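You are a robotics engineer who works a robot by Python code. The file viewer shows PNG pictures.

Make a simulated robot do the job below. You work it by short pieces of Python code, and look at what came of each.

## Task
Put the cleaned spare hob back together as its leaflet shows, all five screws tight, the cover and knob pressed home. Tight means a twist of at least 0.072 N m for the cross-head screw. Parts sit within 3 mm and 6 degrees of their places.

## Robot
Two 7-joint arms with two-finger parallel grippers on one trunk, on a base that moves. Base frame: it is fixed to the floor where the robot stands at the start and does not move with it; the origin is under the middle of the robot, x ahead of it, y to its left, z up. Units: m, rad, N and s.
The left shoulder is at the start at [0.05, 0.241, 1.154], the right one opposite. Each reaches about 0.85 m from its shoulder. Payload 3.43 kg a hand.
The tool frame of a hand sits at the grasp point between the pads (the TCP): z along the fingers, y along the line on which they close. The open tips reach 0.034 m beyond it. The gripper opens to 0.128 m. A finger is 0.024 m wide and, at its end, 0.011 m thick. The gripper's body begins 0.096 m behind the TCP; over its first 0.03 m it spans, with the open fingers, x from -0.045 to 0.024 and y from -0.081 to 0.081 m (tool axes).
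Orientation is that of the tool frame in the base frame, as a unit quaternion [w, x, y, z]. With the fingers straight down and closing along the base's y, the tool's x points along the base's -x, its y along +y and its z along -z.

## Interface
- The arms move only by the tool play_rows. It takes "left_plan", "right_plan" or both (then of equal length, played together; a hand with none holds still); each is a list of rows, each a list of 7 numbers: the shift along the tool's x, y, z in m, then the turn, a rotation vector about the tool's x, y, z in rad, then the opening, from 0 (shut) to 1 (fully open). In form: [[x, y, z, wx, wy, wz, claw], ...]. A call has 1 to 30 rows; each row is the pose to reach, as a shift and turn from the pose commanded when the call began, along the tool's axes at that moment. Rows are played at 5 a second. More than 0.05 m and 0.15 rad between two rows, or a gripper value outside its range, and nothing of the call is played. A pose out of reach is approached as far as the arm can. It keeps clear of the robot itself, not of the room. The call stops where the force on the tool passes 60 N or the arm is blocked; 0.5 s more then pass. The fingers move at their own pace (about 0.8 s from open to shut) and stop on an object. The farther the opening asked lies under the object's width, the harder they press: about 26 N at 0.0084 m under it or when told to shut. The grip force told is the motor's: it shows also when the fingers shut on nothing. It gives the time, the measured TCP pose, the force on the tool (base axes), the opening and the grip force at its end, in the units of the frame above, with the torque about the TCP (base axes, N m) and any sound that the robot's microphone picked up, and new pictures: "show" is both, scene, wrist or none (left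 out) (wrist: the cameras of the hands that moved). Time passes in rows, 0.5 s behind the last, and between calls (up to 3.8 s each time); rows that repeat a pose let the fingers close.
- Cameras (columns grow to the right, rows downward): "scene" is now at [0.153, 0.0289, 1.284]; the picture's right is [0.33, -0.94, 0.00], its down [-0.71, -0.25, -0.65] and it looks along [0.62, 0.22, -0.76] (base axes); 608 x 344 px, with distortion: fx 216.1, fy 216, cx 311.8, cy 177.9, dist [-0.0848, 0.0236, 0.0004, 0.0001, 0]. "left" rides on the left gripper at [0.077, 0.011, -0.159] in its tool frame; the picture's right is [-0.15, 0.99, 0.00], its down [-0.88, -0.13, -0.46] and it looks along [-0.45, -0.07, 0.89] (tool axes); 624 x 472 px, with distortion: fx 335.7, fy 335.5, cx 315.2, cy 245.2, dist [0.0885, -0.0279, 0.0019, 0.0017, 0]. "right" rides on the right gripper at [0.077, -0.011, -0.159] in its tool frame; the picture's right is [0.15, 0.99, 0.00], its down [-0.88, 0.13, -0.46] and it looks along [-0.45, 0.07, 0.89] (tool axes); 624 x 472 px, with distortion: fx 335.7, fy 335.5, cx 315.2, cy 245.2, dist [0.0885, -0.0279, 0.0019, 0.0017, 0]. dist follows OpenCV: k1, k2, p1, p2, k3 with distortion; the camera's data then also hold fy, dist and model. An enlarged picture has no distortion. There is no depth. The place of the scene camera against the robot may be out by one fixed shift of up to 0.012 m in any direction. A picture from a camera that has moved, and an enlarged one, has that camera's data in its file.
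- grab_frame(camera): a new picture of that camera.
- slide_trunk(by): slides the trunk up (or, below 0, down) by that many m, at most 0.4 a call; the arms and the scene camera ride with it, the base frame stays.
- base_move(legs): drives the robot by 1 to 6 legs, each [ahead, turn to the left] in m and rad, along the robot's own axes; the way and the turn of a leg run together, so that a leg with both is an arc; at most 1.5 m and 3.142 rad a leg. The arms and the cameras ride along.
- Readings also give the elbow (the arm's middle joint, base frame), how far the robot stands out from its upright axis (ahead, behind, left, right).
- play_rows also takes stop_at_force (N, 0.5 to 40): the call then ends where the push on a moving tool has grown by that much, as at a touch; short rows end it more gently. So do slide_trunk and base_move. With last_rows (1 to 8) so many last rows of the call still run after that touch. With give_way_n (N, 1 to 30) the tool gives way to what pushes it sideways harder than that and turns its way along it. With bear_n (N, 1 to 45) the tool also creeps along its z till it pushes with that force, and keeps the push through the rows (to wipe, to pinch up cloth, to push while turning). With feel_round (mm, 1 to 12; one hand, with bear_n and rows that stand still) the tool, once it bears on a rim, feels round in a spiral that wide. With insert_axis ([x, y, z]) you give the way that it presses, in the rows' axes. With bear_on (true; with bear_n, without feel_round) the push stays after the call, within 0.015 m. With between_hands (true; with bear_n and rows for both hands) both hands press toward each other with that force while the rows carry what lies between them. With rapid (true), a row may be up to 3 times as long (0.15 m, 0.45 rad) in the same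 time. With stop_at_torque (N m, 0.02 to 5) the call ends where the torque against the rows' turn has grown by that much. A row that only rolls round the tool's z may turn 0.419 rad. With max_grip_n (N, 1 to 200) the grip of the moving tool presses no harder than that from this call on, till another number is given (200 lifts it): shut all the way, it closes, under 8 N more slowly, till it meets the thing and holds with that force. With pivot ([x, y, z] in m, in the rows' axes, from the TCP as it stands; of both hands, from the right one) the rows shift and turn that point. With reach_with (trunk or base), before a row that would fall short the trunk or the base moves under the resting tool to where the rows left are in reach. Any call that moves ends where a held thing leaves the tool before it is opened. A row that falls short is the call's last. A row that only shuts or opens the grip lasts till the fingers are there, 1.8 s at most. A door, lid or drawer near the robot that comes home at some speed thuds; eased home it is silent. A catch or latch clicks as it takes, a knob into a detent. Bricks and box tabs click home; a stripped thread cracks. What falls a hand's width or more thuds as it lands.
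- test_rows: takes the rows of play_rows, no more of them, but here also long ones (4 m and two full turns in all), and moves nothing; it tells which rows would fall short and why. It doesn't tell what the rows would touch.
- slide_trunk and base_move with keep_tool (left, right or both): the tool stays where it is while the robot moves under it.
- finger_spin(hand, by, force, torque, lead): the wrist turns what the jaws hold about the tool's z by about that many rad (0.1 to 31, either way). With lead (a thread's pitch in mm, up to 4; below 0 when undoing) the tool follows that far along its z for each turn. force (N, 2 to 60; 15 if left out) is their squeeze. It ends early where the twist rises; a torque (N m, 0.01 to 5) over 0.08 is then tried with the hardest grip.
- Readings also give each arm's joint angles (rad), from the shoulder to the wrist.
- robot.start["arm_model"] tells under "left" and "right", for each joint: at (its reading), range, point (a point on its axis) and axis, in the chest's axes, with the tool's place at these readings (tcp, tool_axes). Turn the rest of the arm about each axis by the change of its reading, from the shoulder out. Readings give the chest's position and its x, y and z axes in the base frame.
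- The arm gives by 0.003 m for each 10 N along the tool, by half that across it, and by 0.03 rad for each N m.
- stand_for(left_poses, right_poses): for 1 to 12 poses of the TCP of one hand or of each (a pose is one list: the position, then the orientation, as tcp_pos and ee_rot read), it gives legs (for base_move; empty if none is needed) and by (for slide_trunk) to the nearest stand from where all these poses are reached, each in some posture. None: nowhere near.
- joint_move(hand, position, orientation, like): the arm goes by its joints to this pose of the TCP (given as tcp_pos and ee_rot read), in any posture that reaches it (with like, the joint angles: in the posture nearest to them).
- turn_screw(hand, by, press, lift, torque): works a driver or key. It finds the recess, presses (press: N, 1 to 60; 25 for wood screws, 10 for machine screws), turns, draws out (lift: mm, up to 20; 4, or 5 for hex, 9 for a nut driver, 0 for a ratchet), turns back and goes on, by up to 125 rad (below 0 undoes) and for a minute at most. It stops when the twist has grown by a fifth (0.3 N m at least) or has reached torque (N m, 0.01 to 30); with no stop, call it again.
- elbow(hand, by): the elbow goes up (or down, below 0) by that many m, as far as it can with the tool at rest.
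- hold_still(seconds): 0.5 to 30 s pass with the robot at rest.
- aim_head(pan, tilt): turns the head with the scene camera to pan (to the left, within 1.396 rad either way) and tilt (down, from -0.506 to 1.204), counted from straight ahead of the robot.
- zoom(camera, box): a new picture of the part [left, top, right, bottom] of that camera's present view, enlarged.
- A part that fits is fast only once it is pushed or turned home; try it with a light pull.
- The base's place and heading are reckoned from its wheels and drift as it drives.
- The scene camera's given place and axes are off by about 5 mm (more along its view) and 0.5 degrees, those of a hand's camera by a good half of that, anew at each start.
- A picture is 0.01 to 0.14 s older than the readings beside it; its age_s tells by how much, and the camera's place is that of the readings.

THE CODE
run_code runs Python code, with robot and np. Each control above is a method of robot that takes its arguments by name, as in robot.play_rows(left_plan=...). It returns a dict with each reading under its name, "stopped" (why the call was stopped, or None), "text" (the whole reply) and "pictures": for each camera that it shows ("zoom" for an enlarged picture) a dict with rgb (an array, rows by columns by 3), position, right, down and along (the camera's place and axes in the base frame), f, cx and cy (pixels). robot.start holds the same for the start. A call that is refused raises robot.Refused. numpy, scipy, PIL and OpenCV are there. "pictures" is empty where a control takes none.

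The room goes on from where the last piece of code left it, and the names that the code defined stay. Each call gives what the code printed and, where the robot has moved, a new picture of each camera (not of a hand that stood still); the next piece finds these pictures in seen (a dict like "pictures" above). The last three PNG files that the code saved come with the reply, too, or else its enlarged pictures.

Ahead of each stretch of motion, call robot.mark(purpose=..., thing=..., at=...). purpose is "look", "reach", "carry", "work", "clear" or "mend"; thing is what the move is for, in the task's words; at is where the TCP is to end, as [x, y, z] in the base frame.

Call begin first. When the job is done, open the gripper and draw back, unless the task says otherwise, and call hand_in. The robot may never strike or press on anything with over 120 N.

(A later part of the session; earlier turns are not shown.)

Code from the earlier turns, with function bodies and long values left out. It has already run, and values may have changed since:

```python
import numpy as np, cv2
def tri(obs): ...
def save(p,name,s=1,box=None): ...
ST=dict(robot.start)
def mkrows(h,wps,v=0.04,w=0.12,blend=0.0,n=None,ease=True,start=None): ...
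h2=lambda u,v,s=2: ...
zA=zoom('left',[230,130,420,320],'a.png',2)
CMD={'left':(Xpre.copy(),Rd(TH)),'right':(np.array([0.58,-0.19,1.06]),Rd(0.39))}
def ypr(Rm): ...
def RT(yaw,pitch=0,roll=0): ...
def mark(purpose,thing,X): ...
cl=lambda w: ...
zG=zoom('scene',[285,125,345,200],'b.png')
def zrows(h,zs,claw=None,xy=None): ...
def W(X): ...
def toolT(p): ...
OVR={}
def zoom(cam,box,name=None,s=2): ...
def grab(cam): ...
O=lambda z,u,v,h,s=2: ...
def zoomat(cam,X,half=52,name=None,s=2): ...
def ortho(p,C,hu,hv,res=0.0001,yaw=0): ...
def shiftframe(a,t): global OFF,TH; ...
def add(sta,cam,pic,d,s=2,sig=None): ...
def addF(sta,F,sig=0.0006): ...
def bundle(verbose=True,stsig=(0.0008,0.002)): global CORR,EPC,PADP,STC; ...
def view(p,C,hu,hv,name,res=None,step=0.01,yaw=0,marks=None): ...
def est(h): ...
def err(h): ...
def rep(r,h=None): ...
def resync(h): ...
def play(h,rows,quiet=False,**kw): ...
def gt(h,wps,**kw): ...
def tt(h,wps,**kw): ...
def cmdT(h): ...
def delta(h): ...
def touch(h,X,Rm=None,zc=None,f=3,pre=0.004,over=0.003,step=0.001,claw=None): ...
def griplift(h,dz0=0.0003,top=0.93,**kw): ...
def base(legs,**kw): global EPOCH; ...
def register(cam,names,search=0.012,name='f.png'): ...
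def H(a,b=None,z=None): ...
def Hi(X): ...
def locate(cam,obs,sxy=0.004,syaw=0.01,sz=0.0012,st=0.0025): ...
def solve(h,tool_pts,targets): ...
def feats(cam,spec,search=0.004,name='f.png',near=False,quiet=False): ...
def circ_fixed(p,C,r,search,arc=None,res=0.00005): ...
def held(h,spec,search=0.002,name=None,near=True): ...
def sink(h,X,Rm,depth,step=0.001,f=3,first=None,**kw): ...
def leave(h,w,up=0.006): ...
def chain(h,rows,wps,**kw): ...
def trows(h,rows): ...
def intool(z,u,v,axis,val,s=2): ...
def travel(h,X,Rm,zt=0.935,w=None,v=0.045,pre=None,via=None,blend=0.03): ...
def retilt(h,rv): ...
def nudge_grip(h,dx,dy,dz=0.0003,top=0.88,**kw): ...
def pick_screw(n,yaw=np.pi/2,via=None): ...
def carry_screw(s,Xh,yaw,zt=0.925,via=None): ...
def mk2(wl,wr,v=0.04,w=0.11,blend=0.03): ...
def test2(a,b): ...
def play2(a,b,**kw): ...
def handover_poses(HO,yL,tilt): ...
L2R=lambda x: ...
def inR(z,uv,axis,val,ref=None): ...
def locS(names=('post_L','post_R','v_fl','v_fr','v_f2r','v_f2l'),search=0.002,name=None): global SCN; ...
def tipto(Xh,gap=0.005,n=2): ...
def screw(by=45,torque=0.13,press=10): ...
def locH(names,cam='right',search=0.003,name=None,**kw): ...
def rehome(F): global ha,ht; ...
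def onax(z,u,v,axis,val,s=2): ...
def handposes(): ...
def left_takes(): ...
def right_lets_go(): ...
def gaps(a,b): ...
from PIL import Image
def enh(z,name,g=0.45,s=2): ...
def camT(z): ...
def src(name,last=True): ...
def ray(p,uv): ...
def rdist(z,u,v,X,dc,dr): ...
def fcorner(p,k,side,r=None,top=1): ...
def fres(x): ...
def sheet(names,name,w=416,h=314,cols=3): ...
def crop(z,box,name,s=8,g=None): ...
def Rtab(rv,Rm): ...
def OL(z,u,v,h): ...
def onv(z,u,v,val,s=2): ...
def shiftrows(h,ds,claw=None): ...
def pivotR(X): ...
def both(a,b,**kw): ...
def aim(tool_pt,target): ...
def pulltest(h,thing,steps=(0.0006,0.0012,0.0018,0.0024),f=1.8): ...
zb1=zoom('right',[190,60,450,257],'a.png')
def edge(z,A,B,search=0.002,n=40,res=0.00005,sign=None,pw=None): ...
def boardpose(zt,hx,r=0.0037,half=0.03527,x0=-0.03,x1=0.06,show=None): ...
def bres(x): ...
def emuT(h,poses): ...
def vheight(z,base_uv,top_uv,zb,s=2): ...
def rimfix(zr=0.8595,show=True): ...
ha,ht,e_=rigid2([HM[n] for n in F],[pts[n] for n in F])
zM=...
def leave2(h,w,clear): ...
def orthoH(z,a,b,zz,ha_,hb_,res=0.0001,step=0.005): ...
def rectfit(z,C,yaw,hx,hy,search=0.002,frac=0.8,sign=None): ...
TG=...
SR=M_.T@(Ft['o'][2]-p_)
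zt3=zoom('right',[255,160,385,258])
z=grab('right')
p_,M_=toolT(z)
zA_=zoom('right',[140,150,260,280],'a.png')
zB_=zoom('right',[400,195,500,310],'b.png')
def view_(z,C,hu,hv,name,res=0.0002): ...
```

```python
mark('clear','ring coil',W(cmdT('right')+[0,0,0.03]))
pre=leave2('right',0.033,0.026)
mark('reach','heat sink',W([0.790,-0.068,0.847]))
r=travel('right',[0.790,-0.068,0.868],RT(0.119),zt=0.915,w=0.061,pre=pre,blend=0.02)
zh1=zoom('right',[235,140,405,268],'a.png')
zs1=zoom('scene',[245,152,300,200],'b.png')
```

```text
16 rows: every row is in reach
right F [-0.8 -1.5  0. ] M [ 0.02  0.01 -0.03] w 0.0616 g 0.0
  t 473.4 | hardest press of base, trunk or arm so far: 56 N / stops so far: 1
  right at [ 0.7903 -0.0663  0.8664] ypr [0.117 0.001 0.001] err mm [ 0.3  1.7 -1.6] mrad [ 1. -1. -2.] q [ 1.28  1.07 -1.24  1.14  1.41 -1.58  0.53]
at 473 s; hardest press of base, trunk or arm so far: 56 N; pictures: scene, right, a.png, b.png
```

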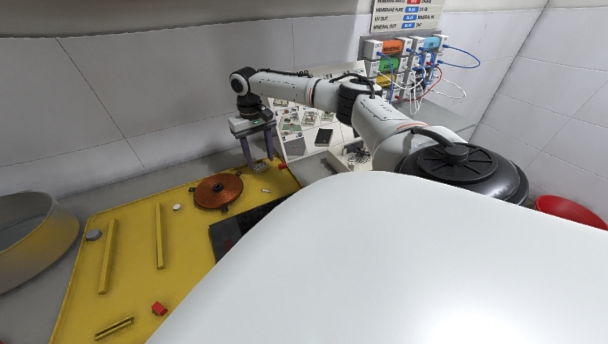

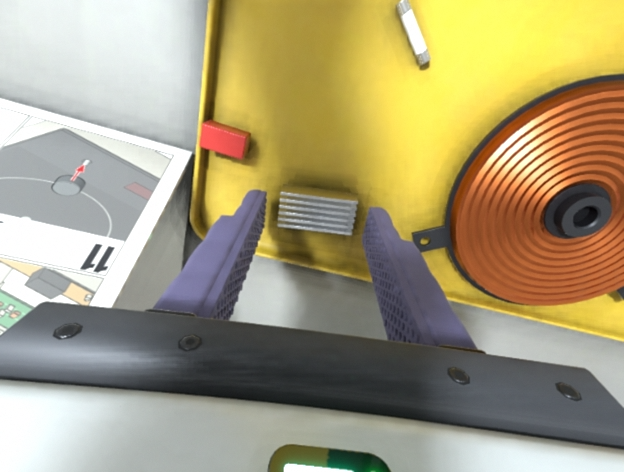

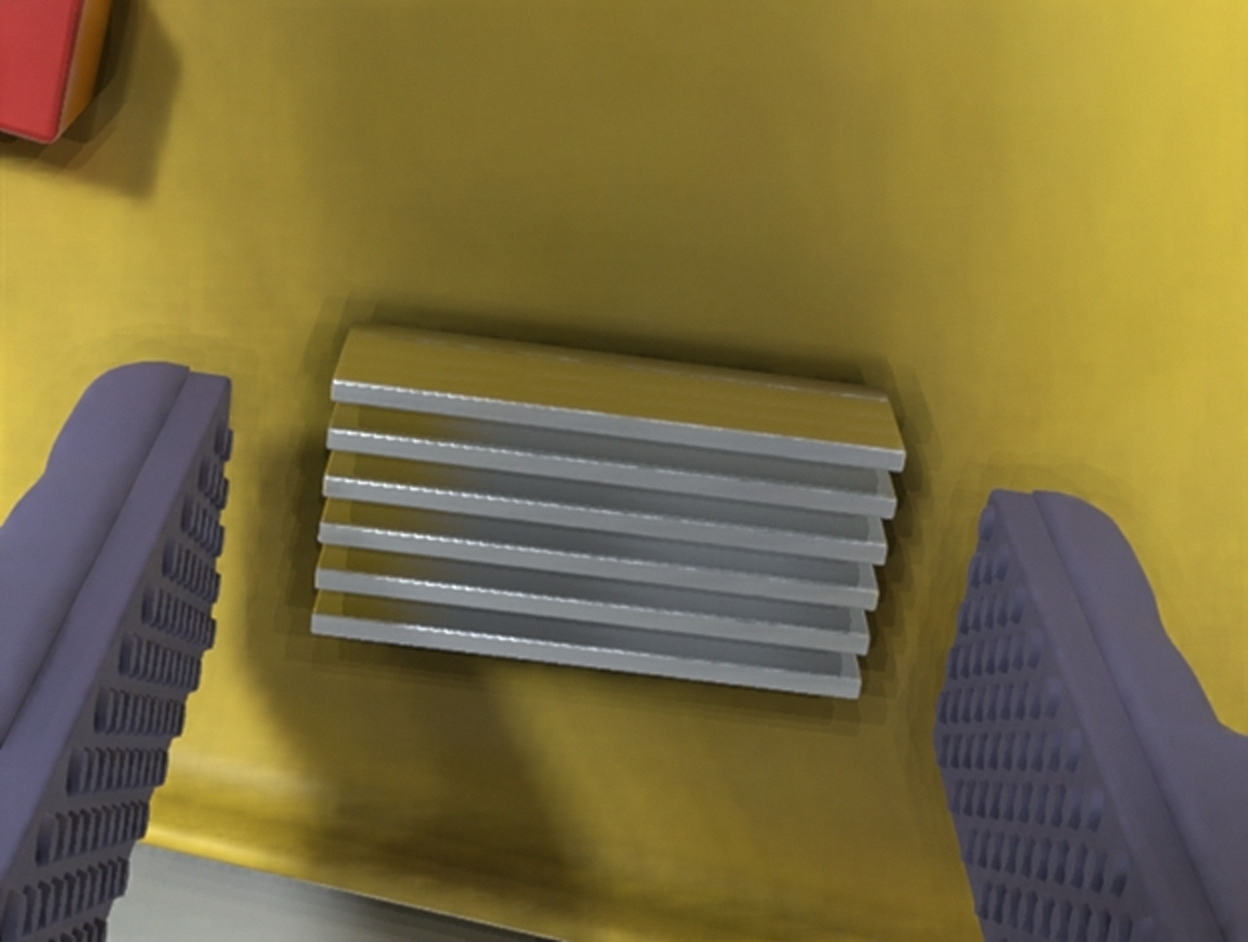

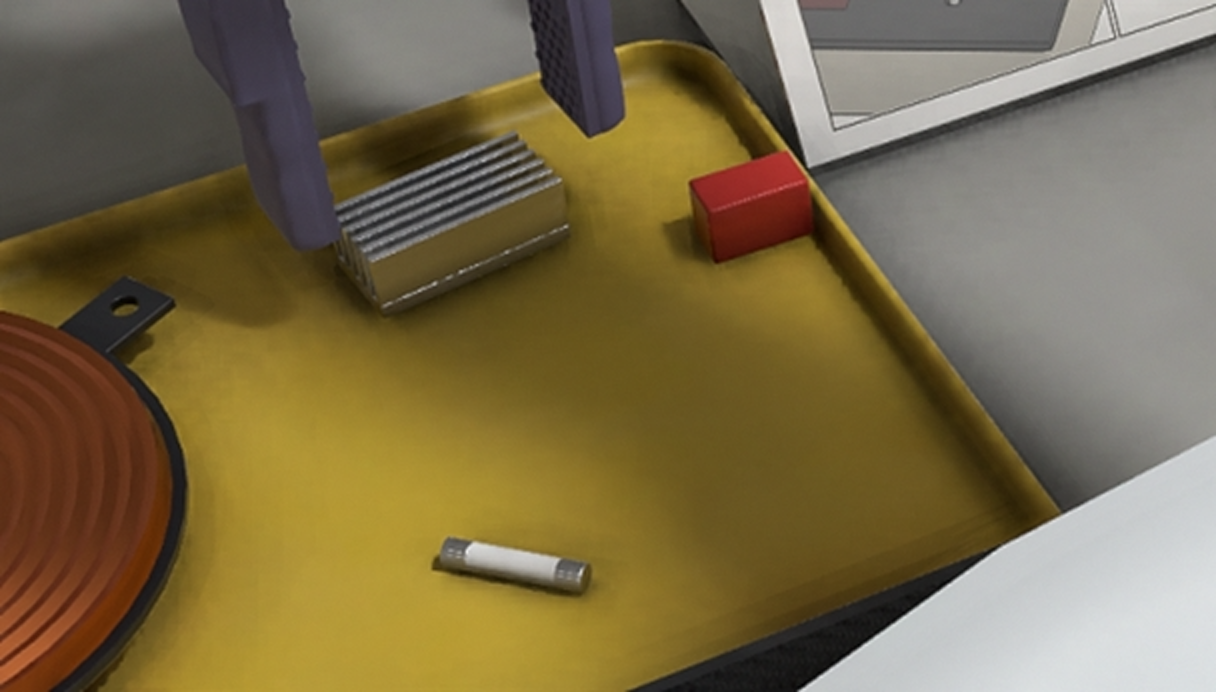

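```python
print('sink h',vheight(zs1,(384,315),(372,262),0.805),'cap h',vheight(zs1,(715,261),(710,211),0.805))
def rect4(z,uvs,zz):
    Cs=np.array([O(z,u,v,zz) for u,v in uvs]); d=Cs[1]+Cs[2]-Cs[0]-Cs[3]; e=Cs[3]+Cs[2]-Cs[0]-Cs[1]
    return Cs.mean(0),np.arctan2(d[1],d[0]),np.linalg.norm(d)/2,np.linalg.norm(e)/2
uvS=[(333,380),(906,450),(859,698),(311,633)]
for zz in (0.820,0.822): print(rect4(zh1,uvS,zz))
print('base front',O(zh1,352,324,0.805),O(zh1,886,390,0.805))
zcB=zoom('right',[185,110,265,170],'a.png'); zfu=zoom('right',[365,0,465,76],'b.png')
```

```text
sink h (array([ 0.7765, -0.0395,  0.805 ]), array([ 0.7765, -0.0396,  0.8215])) cap h (array([ 0.7568, -0.1153,  0.805 ]), array([ 0.7567, -0.1157,  0.8206]))
(array([ 0.7928, -0.0654,  0.82  ]), np.float64(1.7123673844359633), np.float64(0.050455775039714865), np.float64(0.02416848254767162))
(array([ 0.7921, -0.0657,  0.822 ]), np.float64(1.7123673844359635), np.float64(0.04996749442299737), np.float64(0.02393459452287735))
base front [ 0.7839 -0.0919  0.805 ] [ 0.7769 -0.0427  0.805 ]
at 473 s; hardest press of base, trunk or arm so far: 56 N; pictures: a.png, b.png
```

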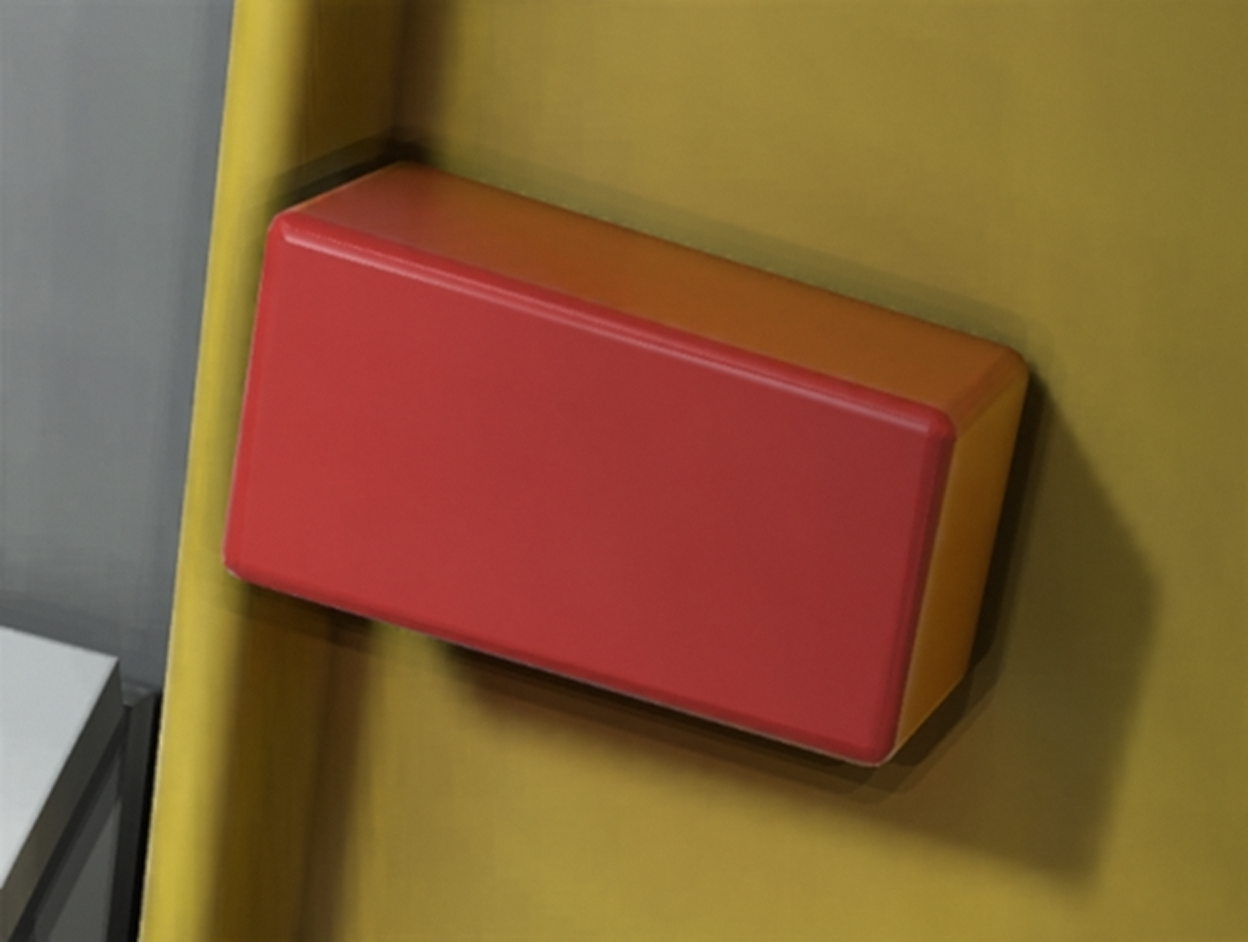

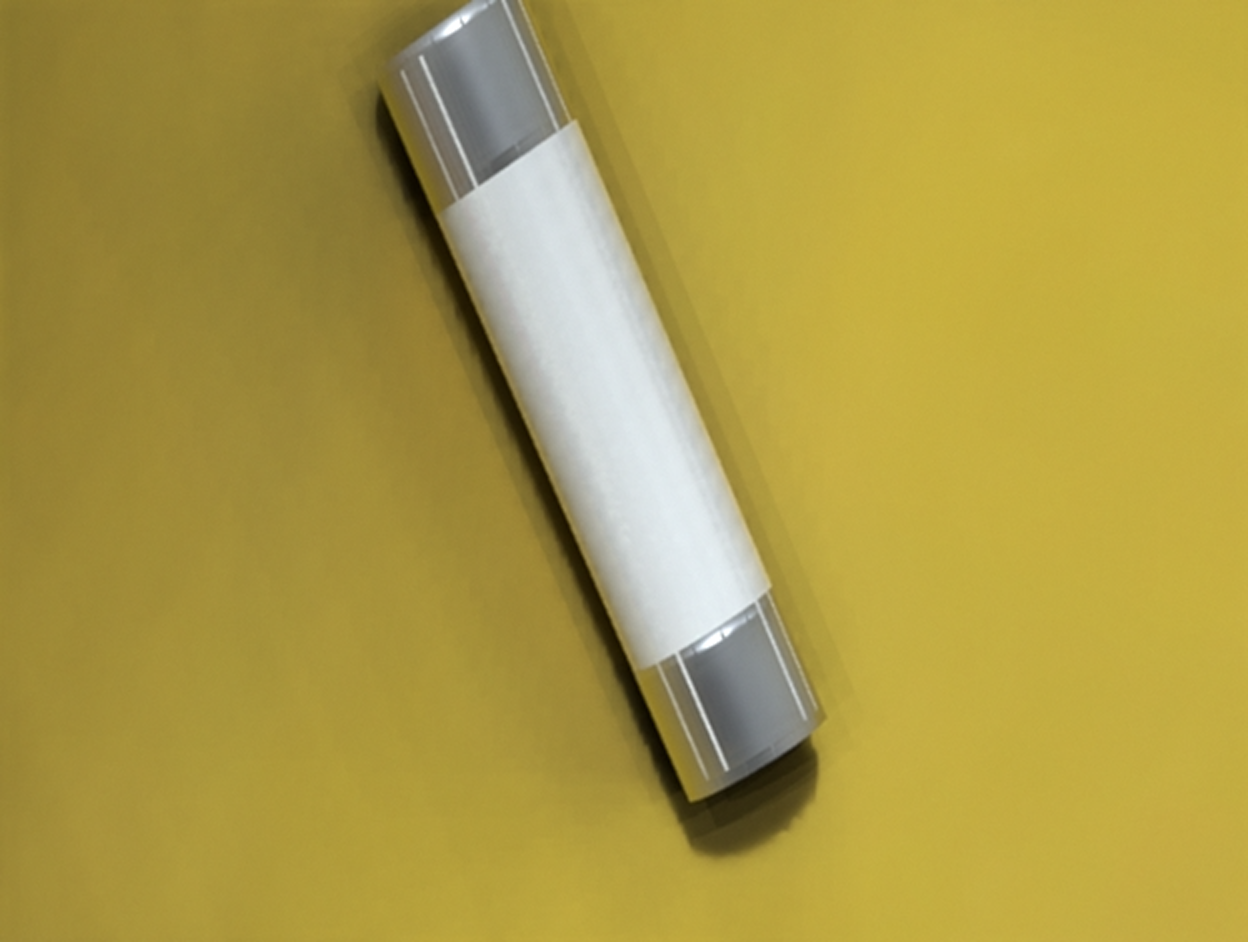

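```python
CAPB=rect4(zcB,[(272,208),(958,415),(888,772),(221,573)],0.8208); print('capB',CAPB)
e1=O(zfu,452,28,0.808); e2=O(zfu,758,760,0.808); FUSE=((e1+e2)/2,np.arctan2(*(e2-e1)[[1,0]]),np.linalg.norm(e2-e1),np.linalg.norm(O(zfu,440,213,0.808)-O(zfu,577,120,0.808))); print('fuse',FUSE)
C,yw,_,_=rect4(zh1,uvS,0.822); dl,dy=delta('right')
Xg=np.array([C[0]-dl[0],C[1]-dl[1],0.8460-dl[2]])
rows=mkrows('right',[(W(Xg+[0,0,0.011]),RT(yw-np.pi/2-dy),cl(0.057)),(W(Xg),None,None)],v=0.007,blend=0.004,start=CMD['right'])
assert trows('right',rows); r=play('right',rows,stop_at_force=3,max_grip_n=200); assert not r['stopped']
zh2=zoom('right',[245,160,395,273]); p_,M_=toolT(zh2); ztop=p_[2]-0.822
c,y,sx,sy=rectfit(zh2,C,yw-np.pi/2,0.012,0.025,search=0.0015); s=M_.T@(c-p_); print(s,y-ypr(M_)[0],sx,sy)
mark('carry','heat sink',W(H(*TG['sink'],0.86)))
p0,R0=CMD['right']; z0=cmdT('right')[2]; xy=p0+R0@[0,np.clip(s[1],-0.0015,0.0015),0]
r=play('right',zrows('right',[z0],xy=xy)+zrows('right',[z0],claw=0.0,xy=xy)+zrows('right',[z0+0.003,z0+0.012,z0+0.028],claw=0.0,xy=xy))
assert 0.046<ST['right_gripper_width']<0.052
r=travel('right',H(*TG['sink'],0.874),RT(ha),zt=0.92,blend=0.02); assert not r['stopped']
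zh3=zoom('right',[245,150,395,263],'a.png')
F=locH(['post_front','pinM_R','pinM_L','post_R','v_fl','v_fr'],name='f.png')
```

```text
capB (array([ 0.7634, -0.1313,  0.8208]), np.float64(1.5458393172059788), np.float64(0.025712482577120135), np.float64(0.013789339714969403))
fuse (array([ 0.6833, -0.0418,  0.808 ]), np.float64(0.8191185916695114), np.float64(0.03181322165785093), np.float64(0.00633344371092389))
4 rows: every row is in reach
right F [-0.7 -0.   0.2] M [ 0.02 -0.02  0.01] w 0.0573 g 0.1
  t 474.9 | hardest press of base, trunk or arm so far: 56 N / stops so far: 1
  right at [ 0.7924 -0.0659  0.8447] ypr [ 0.143 -0.    -0.   ] err mm [ 0.5  0.8 -3.1] mrad [-0.  0.  1.] q [ 1.24  1.05 -1.24  1.11  1.41 -1.53  0.49]
[0.0003 0.0005 0.0234] -0.0038826568209451295 0.012012592648338032 0.024920919941396436
right F [ 0.4  0.2 -0.6] M [0.   0.03 0.  ] w 0.0488 g 26.4
  t 476.8 | hardest press of base, trunk or arm so far: 56 N / stops so far: 1
  right at [ 0.7924 -0.0661  0.8746] ypr [ 0.143 -0.     0.001] err mm [ 0.6  0.1 -1.2] mrad [1. 0. 1.] q [ 1.28  1.06 -1.22  1.13  1.4  -1.6   0.5 ]
11 rows: every row is in reach
right F [ 0.3 -0.   0.1] M [ 0.02 -0.04  0.04] w 0.0488 g 26.0
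  t 479.5 | hardest press of base, trunk or arm so far: 56 N / stops so far: 1
  right at [ 0.5808 -0.3582  0.8729] ypr [ 0.024 -0.002 -0.004] err mm [ 1.1 -1.4 -1.1] mrad [-4.  2. -0.] q [ 1.27  2.13 -1.56  1.8   1.67 -1.3   0.24]
 post_front [-0.6 -0.4]; pinM_R [-0.7  0.2]; pinM_L [-0.2 -0.7] DROP; post_R [-1.2 -0.2]; v_fl [-0.6 -0.2] DROP; v_fr [-1.3  0.7] DROP;
  located: shift [ 0.64  0.79  0.93 -1.29  0.79  0.07] res [ 0.2  0.4 -1.  -0.6  0.9  0.2]
at 479 s; hardest press of base, trunk or arm so far: 56 N; pictures: scene, right, a.png, f.png
```

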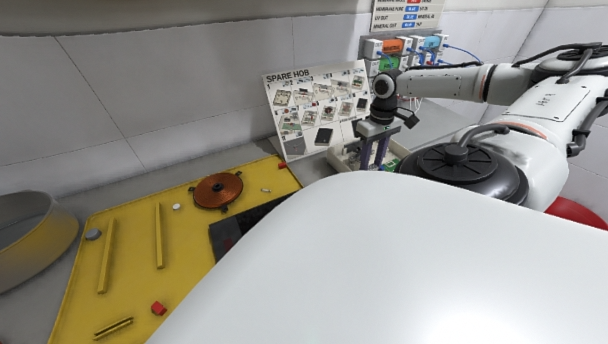

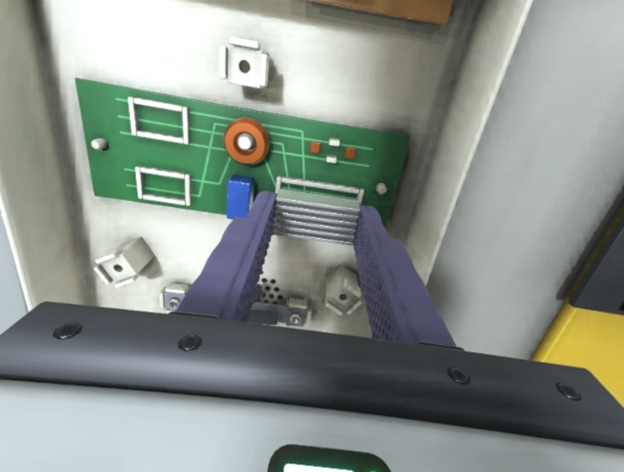

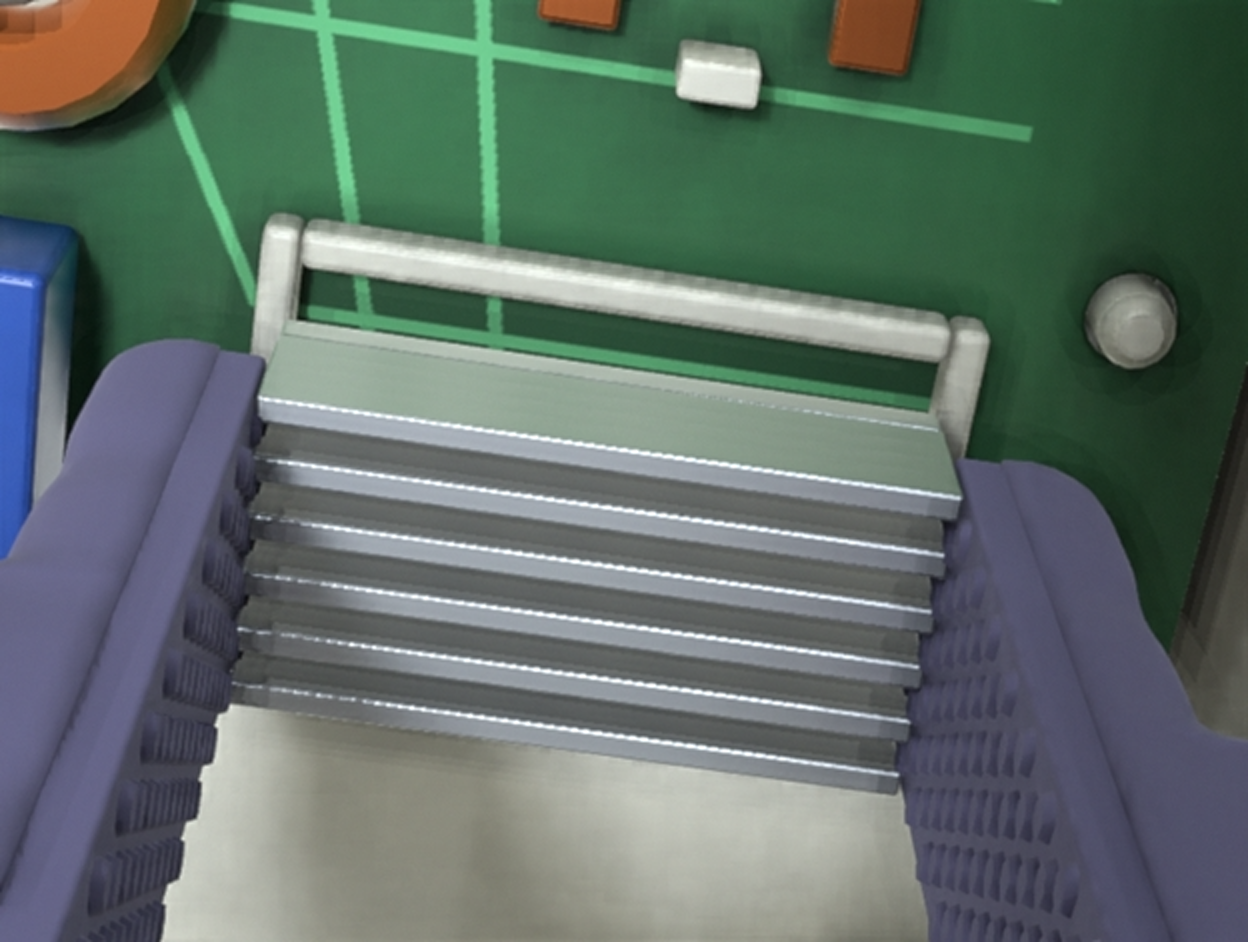

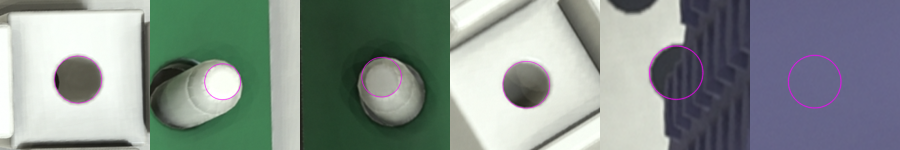

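```python
F=locH(['post_front','post_L','post_R'])
zh3=zoom('right',[245,150,395,263]); p_,M_=toolT(zh3); zb_=p_[2]-(ztop+0.017); zf0=0.821
B1,B2=O(zh3,289,320,zb_),O(zh3,929,412,zb_); T4=rect4(zh3,[(260,397),(962,495),(897,794),(231,700)],p_[2]-ztop)
print('bottom',Hi(B1),Hi(B2),np.linalg.norm(B1-B2),'top',Hi(T4[0]),T4[1]-np.pi/2-ha,T4[2:],zb_)
e=edge(zh3,O(zh3,330,273,zf0),O(zh3,920,358,zf0),search=0.001,sign=-1 ); e_=edge(zh3,O(zh3,330,273,zf0),O(zh3,920,358,zf0),search=0.001,sign=1)
print('bar inner',[Hi(x) for x in e],[Hi(x) for x in e_],'sides',Hi(O(zh3,299,290,zf0)),Hi(O(zh3,946,385,zf0)),'outer',Hi(O(zh3,258,290,zf0)),Hi(O(zh3,979,385,zf0)))
Image.new('RGB',(8,8)).save('x.png')
```

```text
post_front [-0.6 -0.4]; post_L [-0.8 -0.6]; post_R [-1.2 -0.2];
  located: shift [ 0.42  0.64  0.51 -0.95 -0.57  0.89] res [ 0.2 -0.1 -0.2 -0.2 -0.1  0.4]
bottom [-0.1038  0.0235  0.8329] [-0.1042  0.0717  0.8329] 0.04823496067317475 top [-0.0922  0.048   0.8499] 0.0049590545161960105 (np.float64(0.04908075730075738), np.float64(0.023401551426841596)) 0.8329438902552079
bar inner [array([-0.1039,  0.0254,  0.821 ]), array([-0.1039,  0.0721,  0.821 ])] [array([-0.1044,  0.0254,  0.821 ]), array([-0.1044,  0.0721,  0.821 ])] sides [-0.1025  0.0232  0.821 ] [-0.1027  0.0746  0.821 ] outer [-0.102  0.02   0.821] [-0.1031  0.0772  0.821 ]
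at 479 s; hardest press of base, trunk or arm so far: 56 N; pictures: x.png
```

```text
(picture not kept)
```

```python
zh4=zoom('right',[245,160,395,273]); 
A=zh2['rgb']; B=zh4['rgb']
save(np.vstack([A[60:400],B[60:400]]),'a.png',2) if False else Image.fromarray(np.vstack([A[60:400],B[60:400]])).resize((1248,1360),Image.BICUBIC).save('a.png')
zs2=zoomat('scene',H(-0.0925,0.049,0.84),half=16,name='b.png')
```

```text
at 479 s; hardest press of base, trunk or arm so far: 56 N; pictures: a.png, b.png
```

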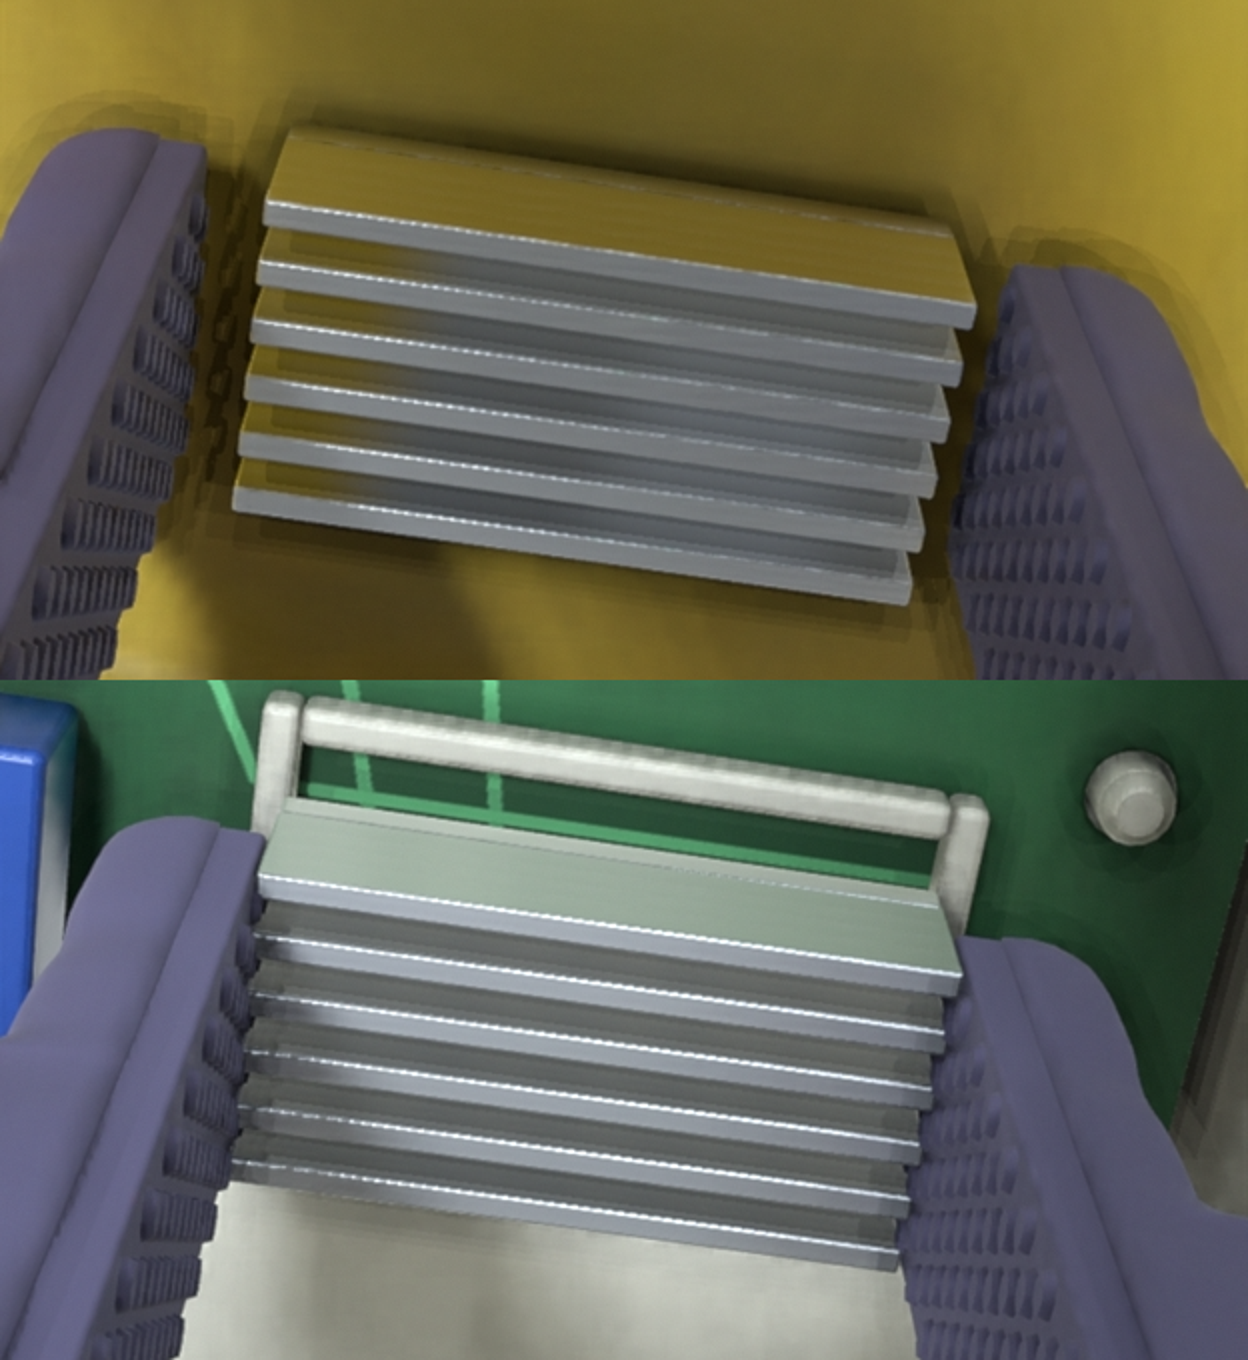

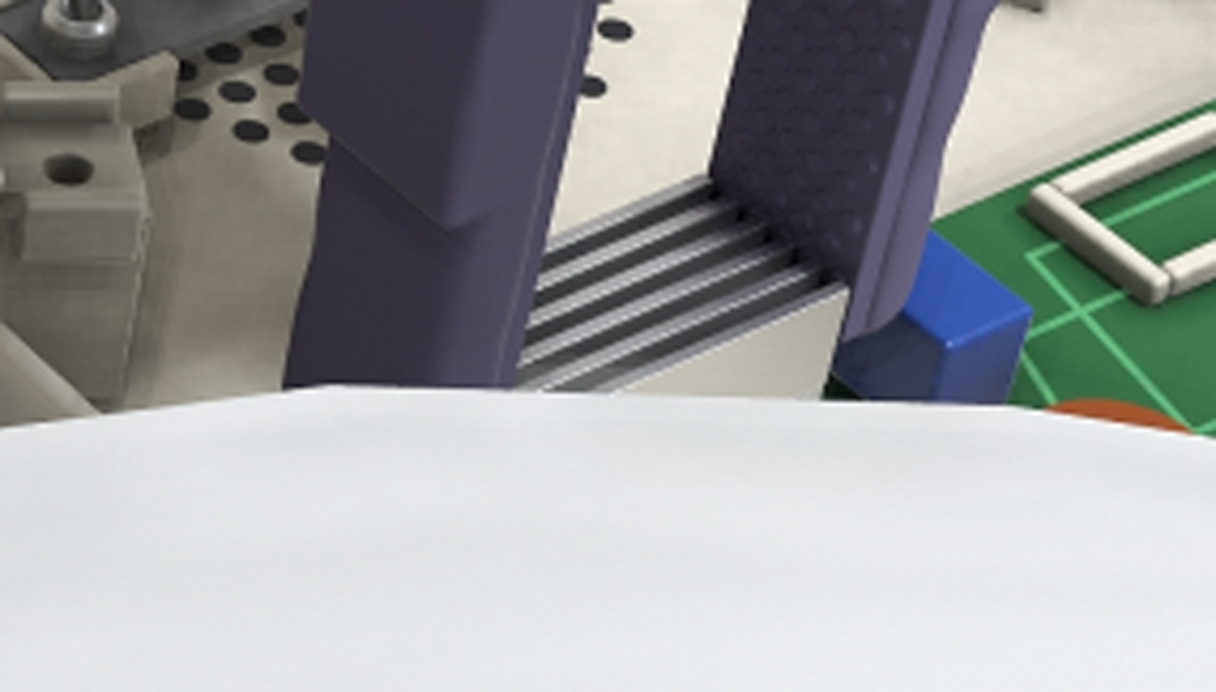

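```python
for n in ['RT','cmdT','mark','gt','tt','travel','leave2','play','mkrows','zrows','chain','trows','touch','sink','nudge_grip','aim','solve','pulltest']:
    try:
        print(src(n))
    except Exception as e:
        print(n,'ERR',e)
```

```text
[('code25', 'def RT(yaw,pitch=0,roll=0): return Rd(yaw+TH,pitch,roll)')]
[('code49', 'def cmdT(h): return T(CMD[h][0])')]
[('code25', 'def mark(purpose,thing,X): robot.mark(purpose=purpose,thing=thing,at=[float(a) for a in X])')]
[('code49', 'def gt(h,wps,**kw): return go(h,[(None if w[0] is None else W(w[0]),w[1],None if len(w)<3 or w[2] is None else cl(w[2])) for w in wps],**kw)')]
[('code49', 'def tt(h,wps,**kw): return test(h,[(None if w[0] is None else W(w[0]),w[1],None) for w in wps],**kw)')]
[('code71', 'def travel(h,X,Rm,zt=0.935,w=None,v=0.045,pre=None,via=None,blend=0.03):\n    c=cmdT(h) if pre is None else T(CMD[h][0]+CMD[h][1]@np.array(pre[-1][:3])); X=np.array(X,float); d=X-c; d[2]=0; n=np.linalg.norm(d); e=d/n*min(0.02,n/4)\n    wps=[]\n    if c[2]<zt-0.004: wps.append(([c[0]+e[0],c[1]+e[1],zt],None))\n    if via is not None: wps+=via\n    wps+=[([X[0]-e[0],X[1]-e[1],max(zt,X[2])],Rm,w),(X,None)] if X[2]>zt-0.015 else [([X[0],X[1],zt],Rm,w),(X,None)]\n    rows=chain(h,pre,wps,v=v,blend=blend) if pre else mkrows(h,[(W(x[0]),x[1],None if len(x)<3 or x[2] is None else cl(x[2])) for x in wps],v=v,blend=blend,start=CMD[h])\n    assert trows(h,rows); return play(h,rows)')]
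[]
[('code49', "def play(h,rows,quiet=False,**kw):\n    c0=CMD[h]; r=upd(robot.play_rows(**{h+'_plan':rows},**kw)); apply_row(h,rows[-1])\n    if not quiet: rep(r,h)\n    if r['stopped'] and 'as much as was asked' in r['stopped'] and not kw.get('last_rows'):\n        import re; k=int(re.search(r'row (\\d+)',r['stopped']).group(1))-1; p,_=est(h)\n        P=[c0[0]]+[c0[0]+c0[1]@np.array(x[:3]) for x in rows]; d=P[k+1]-P[k]\n        if np.linalg.norm(d)>1e-6: d/=np.linalg.norm(d); CMD[h]=(P[k]+d*((p-P[k])@d),c0[1]@Rot.from_rotvec(rows[k][3:6]).as_matrix()); CLAW[h]=rows[k][6]\n    elif r['stopped']: CMD[h]=est(h)\n    elif any(k in kw for k in('bear_n','give_way_n')): CMD[h]=(est(h)[0],CMD[h][1])\n    if not quiet: err(h)\n    return r")]
[('code3', 'def mkrows(h,wps,v=0.04,w=0.12,blend=0.0,n=None,ease=True,start=None):\n    """wps: list of (pos,R,claw|None); rows along the path, corners rounded by blend"""\n    p0,R0=pose(h) if start is None else start\n    Ps=[p0];Rs=[R0];Cs=[CLAW[h]]\n    for wp in wps:\n        Ps.append(Ps[-1] if wp[0] is None else np.array(wp[0],float)); Rs.append(Rs[-1] if wp[1] is None else wp[1]); Cs.append(Cs[-1] if len(wp)<3 or wp[2] is None else wp[2])\n    dP=[];dR=[];dC=[]\n    for i in range(len(Ps)-1):\n        rv=Rot.from_matrix(Rs[i].T@Rs[i+1]).as_rotvec()\n        m=max(4,int(max(np.linalg.norm(Ps[i+1]-Ps[i])/0.002,np.linalg.norm(rv)/0.006)))\n        for k in range(m):\n            t=k/m; dP.append(Ps[i]+(Ps[i+1]-Ps[i])*t); dR.append(Rs[i]@Rot.from_rotvec(rv*t).as_matrix()); dC.append(Cs[i]+(Cs[i+1]-Cs[i])*t)\n    dP.append(Ps[-1]);dR.append(Rs[-1]);dC.append(Cs[-1]); dP=np.array(dP)\n    if blend>0:\n        k=int(blend/0.002); N=len(dP); Q=dP.copy()\n        for i in range(N):\n            kk=min(k,i,N-1-i); Q[i]=dP[i-kk:i+kk+1].mean(0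)\n        dP=Q\n    c=[0]\n    for i in range(len(dP)-1):\n        c.append(c[-1]+max(np.linalg.norm(dP[i+1]-dP[i])/v,Rot.from_matrix(dR[i].T@dR[i+1]).magnitude()/w,1e-4))\n    c=np.array(c); T=c[-1]\n    if n is None: n=max(1,int(np.ceil(T+(1.0 if ease and T>2 else 0)-1e-6)))\n    st=np.ones(n)\n    if ease and n>=4: st[0]=0.55; st[-1]=0.45\n    s=np.cumsum(st)/st.sum()*T\n    rows=[]\n    for x in s:\n        i=min(np.searchsorted(c,x,side=\'right\')-1,len(c)-2); t=min(1,(x-c[i])/(c[i+1]-c[i]))\n        p=dP[i]+(dP[i+1]-dP[i])*t; Rm=dR[i]@Rot.from_rotvec(Rot.from_matrix(dR[i].T@dR[i+1]).as_rotvec()*t).as_matrix()\n        rows.append([float(a) for a in list(R0.T@(p-p0))+list(Rot.from_matrix(R0.T@Rm).as_rotvec())+[np.clip(dC[i]+(dC[i+1]-dC[i])*t,0,1)]])\n    return rows')]
[('code34', 'def zrows(h,zs,claw=None,xy=None):\n    "rows to the given absolute heights, from the commanded pose"\n    p,Rm=CMD[h]; out=[]\n    for zz in zs:\n        X=p.copy(); X[2]=zz\n        if xy is not None: X[:2]=xy[:2]\n        out.append([float(a) for a in Rm.T@(X-p)]+[0,0,0,CLAW[h] if claw is None else claw])\n    return out')]
[('code63', 'def chain(h,rows,wps,**kw):\n    "append a path (table axes) to rows that start from the commanded pose"\n    p0,R0=CMD[h]; p1=p0+R0@np.array(rows[-1][:3]); R1_=R0@Rot.from_rotvec(rows[-1][3:6]).as_matrix(); c=CLAW[h]; CLAW[h]=rows[-1][6]\n    more=mkrows(h,[(None if w[0] is None else W(w[0]),w[1],None if len(w)<3 or w[2] is None else cl(w[2])) for w in wps],start=(p1,R1_),**kw); CLAW[h]=c\n    for x in more: rows=rows+[[float(a) for a in list(R0.T@(p1+R1_@np.array(x[:3])-p0))+list(Rot.from_matrix(R0.T@R1_@Rot.from_rotvec(x[3:6]).as_matrix()).as_rotvec())+[x[6]]]]\n    return rows')]
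[('code63', "def trows(h,rows):\n    t=robot.test_rows(**{h+'_plan':rows})['text']; print(len(rows),'rows:',t); return t.startswith('every row')")]
[('code50', 'def touch(h,X,Rm=None,zc=None,f=3,pre=0.004,over=0.003,step=0.001,claw=None):\n    "down to X (table); slow over the last millimetres, till the tool feels something"\n    X=np.array(X,float); c=None if claw is None else cl(claw)\n    rows=mkrows(h,[(W(X+[0,0,pre+min(0.012,max(0,(cmdT(h)[2]-X[2]-pre)/2))]),Rm,c),(W(X+[0,0,pre]),None,None)],v=0.005,w=0.05,ease=False,start=CMD[h])\n    p,R0=CMD[h]\n    for dz in np.arange(pre-step,-over-1e-6,-step): rows.append([float(a) for a in R0.T@(W(X+[0,0,dz])-p)]+rows[-1][3:])\n    return play(h,rows,stop_at_force=f)')]
[('code61', 'def sink(h,X,Rm,depth,step=0.001,f=3,first=None,**kw):\n    "sideways correction in the first row, then down by steps till a touch"\n    p,R0=CMD[h]; rv=list(Rot.from_matrix(R0.T@Rm).as_rotvec()) if Rm is not None else [0,0,0]\n    ds=list(np.arange(step,depth+1e-6,step)) if first is None else list(first)+list(np.arange(first[-1]+step,depth+1e-6,step))\n    rows=[[float(a) for a in list(R0.T@(W(np.array(X)+[0,0,-d])-p))+rv+[CLAW[h]]] for d in ds]\n    z0=cmdT(h)[2]; r=play(h,rows,stop_at_force=f,**kw); print(\'  sank to %.4f\'%cmdT(h)[2]); return r')]
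[('code73', 'def nudge_grip(h,dx,dy,dz=0.0003,top=0.88,**kw):\n    "small shift in the tool\'s axes, shut, and lift"\n    p,Rm=CMD[h]; xy=p+Rm@[dx,dy,0]; z0=cmdT(h)[2]+dz; zs=[z0+0.002,z0+0.007]\n    while zs[-1]<top-1e-6: zs.append(min(top,zs[-1]+min(0.04,2*(zs[-1]-zs[-2]))))\n    return play(h,zrows(h,[z0],xy=xy)+zrows(h,[z0],claw=0.0,xy=xy)+zrows(h,zs,claw=0.0,xy=xy),**kw)')]
[]
[('code58', 'def solve(h,tool_pts,targets):\n    "commanded place and yaw that put the tool\'s points over the targets"\n    z=grab(h); p,Rm=toolT(z); A=[p+Rm@np.array(a) for a in tool_pts]; a,t,e=rigid2(A,targets)\n    pn=Rz(a)@p+t; mv=pn-p; mv[2]=0; print(\'  move mm\',(mv*1000).round(2),\'turn mrad %.1f\'%(a*1000),\'res\',(e*1000).round(2).tolist(),\'gap mm\',[round((x[2]-y[2])*1000,1) for x,y in zip(A,targets)])\n    return cmdT(h)+mv,Rz(a)@CMD[h][1]')]
[]
at 479 s; hardest press of base, trunk or arm so far: 56 N; pictures: none, as the robot has not moved
```

```python
for n in ['zoom','zoomat','grab','O','intool','toolT','tri','h2','proj','vheight','rect4','rectfit','edge','rimfix','feats','held','delta','locH','locS','rehome','enh','sheet','view_','H','Hi','T','W']:
    try:
        print(src(n))
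    except Exception as e:
        print(n,'ERR',e)
```

```text
[('code43', "def zoom(cam,box,name=None,s=2):\n    z=fixup(tag(robot.zoom(camera=cam,box=[float(b) for b in box])['pictures']['zoom'],cam))\n    if name: save(z,name,s)\n    return z")]
[('code43', "def zoomat(cam,X,half=52,name=None,s=2):\n    f=grab(cam) if LAST.get(cam,{}).get('t')!=ST['t'] else fixup(LAST[cam]); f['t']=ST['t']; LAST[cam]=f\n    H,Wd=f['rgb'].shape[:2]; u,v=proj(f,X); hh=half*H/Wd\n    u=np.clip(u,half,Wd-half); v=np.clip(v,hh,H-hh)\n    return zoom(cam,[u-half,v-hh,u+half,v+hh],name,s)")]
[('code43', "def grab(cam): return fixup(tag(robot.grab_frame(camera=cam)['pictures'][cam],cam))")]
[('code43', 'O=lambda z,u,v,h,s=2: onz(z,h2(u,v,s),h)     # rays are in table axes from here on')]
[('code67', 'def intool(z,u,v,axis,val,s=2):\n    p,Rm=toolT(z); o,d=ray(z,h2(u,v,s)); o=Rm.T@(o-p); d=Rm.T@d; return o+d*(val-o[axis])/d[axis]')]
[('code43', "def toolT(p):\n    t,Q0=M0[p['cam']]; Rt=p['Q']@Q0.T; return p['P']-Rt@t,Rt")]
[('code2', 'def tri(obs):\n    A=np.zeros((3,3));b=np.zeros(3);rs=[]\n    for p,uv in obs:\n        o,d=ray(p,uv);M=np.eye(3)-np.outer(d,d);A+=M;b+=M@o;rs.append((o,M))\n    X=np.linalg.solve(A,b); return X,[round(float(np.linalg.norm(M@(X-o))),4) for o,M in rs]')]
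[('code11', 'h2=lambda u,v,s=2:((u+0.5)/s-0.5,(v+0.5)/s-0.5)')]
[('code24', 'def proj(p,X):\n    P,Q=campose(p); Xc=(np.atleast_2d(np.array(X,float))-P)@Q\n    u,_=cv2.projectPoints(Xc,np.zeros(3),np.zeros(3),K_of(p),D_of(p)); return u[:,0,:].squeeze()')]
[]
[]
[]
[]
[]
[('code59', "def feats(cam,spec,search=0.004,name='f.png',near=False,quiet=False):\n    out={};ims=[]\n    for n,s in spec.items():\n        X0,r=(PTS[n],s) if np.isscalar(s) else s\n        z=zoomat(cam,X0)\n        if near:\n            d=campose(z)[0]-X0; a=np.arctan2(d[1],d[0]); X,rr,q,v=circ_fixed(z,X0,r,search,(a-1.3,a+1.3))\n        else: X,rr,q,v=circ(z,X0,r,search)\n        out[n]=(z,proj(z,X),X); ims.append(v)\n        if not quiet: print('  %-10s %s d=%s r=%.2f q=%.1f'%(n,X,((X-X0)[:2]*1000).round(2),rr*1000,q))\n    if name: montage(ims,name,list(spec),sz=200,cols=6)\n    return out")]
[('code59', 'def held(h,spec,search=0.002,name=None,near=True):\n    z=grab(h); p,Rm=toolT(z); F=feats(h,{n:(p+Rm@np.array(s[0]),s[1]) for n,s in spec.items()},search=search,name=name,near=near,quiet=True)\n    out={n:Rm.T@(F[n][2]-p) for n in F}; print({n:(v*1000).round(2).tolist() for n,v in out.items()}); return out')]
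[('code50', 'def delta(h):\n    z=grab(h); p,Rm=toolT(z); return p-cmdT(h), ypr(Rm)[0]-ypr(Rz(-TH)@CMD[h][1])[0]')]
[('code96', "def locH(names,cam='right',search=0.003,name=None,**kw):\n    OVR.pop(cam,None); F={};ims=[]; f0=grab(cam); off=np.zeros(3); txt=''\n    for n in sorted(names,key=lambda n:n.startswith('v_')):\n        u,v=proj(f0,H(n))\n        if not(8<u<616 and 8<v<335): continue\n        dot=n.startswith('v_'); z=zoomat(cam,H(n)); X,rr,q,im=circ(z,H(n)+(off if dot else 0),RAD[n],0.0022 if dot and F else search+(0 if dot else 0.002)); ok=q>5.5 and abs(rr-RAD[n])<0.00017; ims.append(im)\n        txt+=' %s %s%s;'%(n,((X-H(n))[:2]*1000).round(1),'' if ok else ' DROP')\n        if ok: F[n]=(z,proj(z,X),X); off=np.mean([F[k][2]-H(k) for k in F],0)\n    print(txt)\n    if name: montage(ims,name,sz=150,cols=8)\n    _locate(cam,[(F[n][0],F[n][1],H(n)) for n in F],**kw)\n    res=[np.linalg.norm(onz(fixup(F[n][0]),F[n][1],H(n)[2])-H(n)) for n in F]; assert len(F)>=2 and max(res)<0.0008,res\n    return F")]
[('code91', 'def locS(names=(\'post_L\',\'post_R\',\'v_fl\',\'v_fr\',\'v_f2r\',\'v_f2l\'),search=0.002,name=None):\n    "head camera against the base; starts from its last located pose"\n    global SCN\n    if OVR.get(\'scene\',(None,))[0]!=ST[\'t\']:\n        z=grab(\'scene\'); OVR[\'scene\']=(ST[\'t\'],z[\'P\']+SCN[0],SCN[1]@z[\'Q\'])\n    obs=[];ims=[]\n    for n in names:\n        z=zoomat(\'scene\',H(n),half=25); X,rr,q,im=circ(z,H(n),RAD[n],search); ims.append(im)\n        ok=q>4 and abs(rr-RAD[n])<0.0004; print(\'  %s d=%s q=%.0f%s\'%(n,((X-H(n))[:2]*1000).round(1),q,\'\' if ok else \' DROP\'),end=\';\')\n        if ok: obs.append((z,proj(z,X),H(n)))\n    print(); locate(\'scene\',obs,sxy=0.006,sz=0.005,st=0.008,syaw=0.01); o=OVR.pop(\'scene\'); z=grab(\'scene\');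 OVR[\'scene\']=o; SCN=(o[1]-z[\'P\'],o[2]@z[\'Q\'].T)\n    if name: montage(ims,name,sz=150,cols=8)')]
[('code96', 'def rehome(F):\n    "take the base\'s pose over from what was seen"\n    global ha,ht\n    ha,ht,e=rigid2([HM[n] for n in F],[F[n][2] for n in F]); OVR.clear(); print(\'base at\',ha,ht)')]
[('code110', "def enh(z,name,g=0.45,s=2):\n    im=z['rgb'].astype(np.float32)/255\n    im=np.clip(im*2.2,0,1)**g\n    I=Image.fromarray((im*255).astype(np.uint8)); I=I.resize((I.width*s,I.height*s),Image.BICUBIC); I.save(name)")]
[]
[]
[('code58', 'def H(a,b=None,z=None):\n    X=np.array(HM[a] if isinstance(a,str) else (a,b,z),float); return Rz(ha)@X+ht')]
[('code58', 'def Hi(X): return Rz(-ha)@(np.array(X)-ht)')]
[('code43', 'def T(X): return Rz(-TH)@(np.array(X,float)-OFF)')]
[('code43', 'def W(X): return Rz(TH)@np.array(X,float)+OFF')]
at 479 s; hardest press of base, trunk or arm so far: 56 N; pictures: none, as the robot has not moved
```

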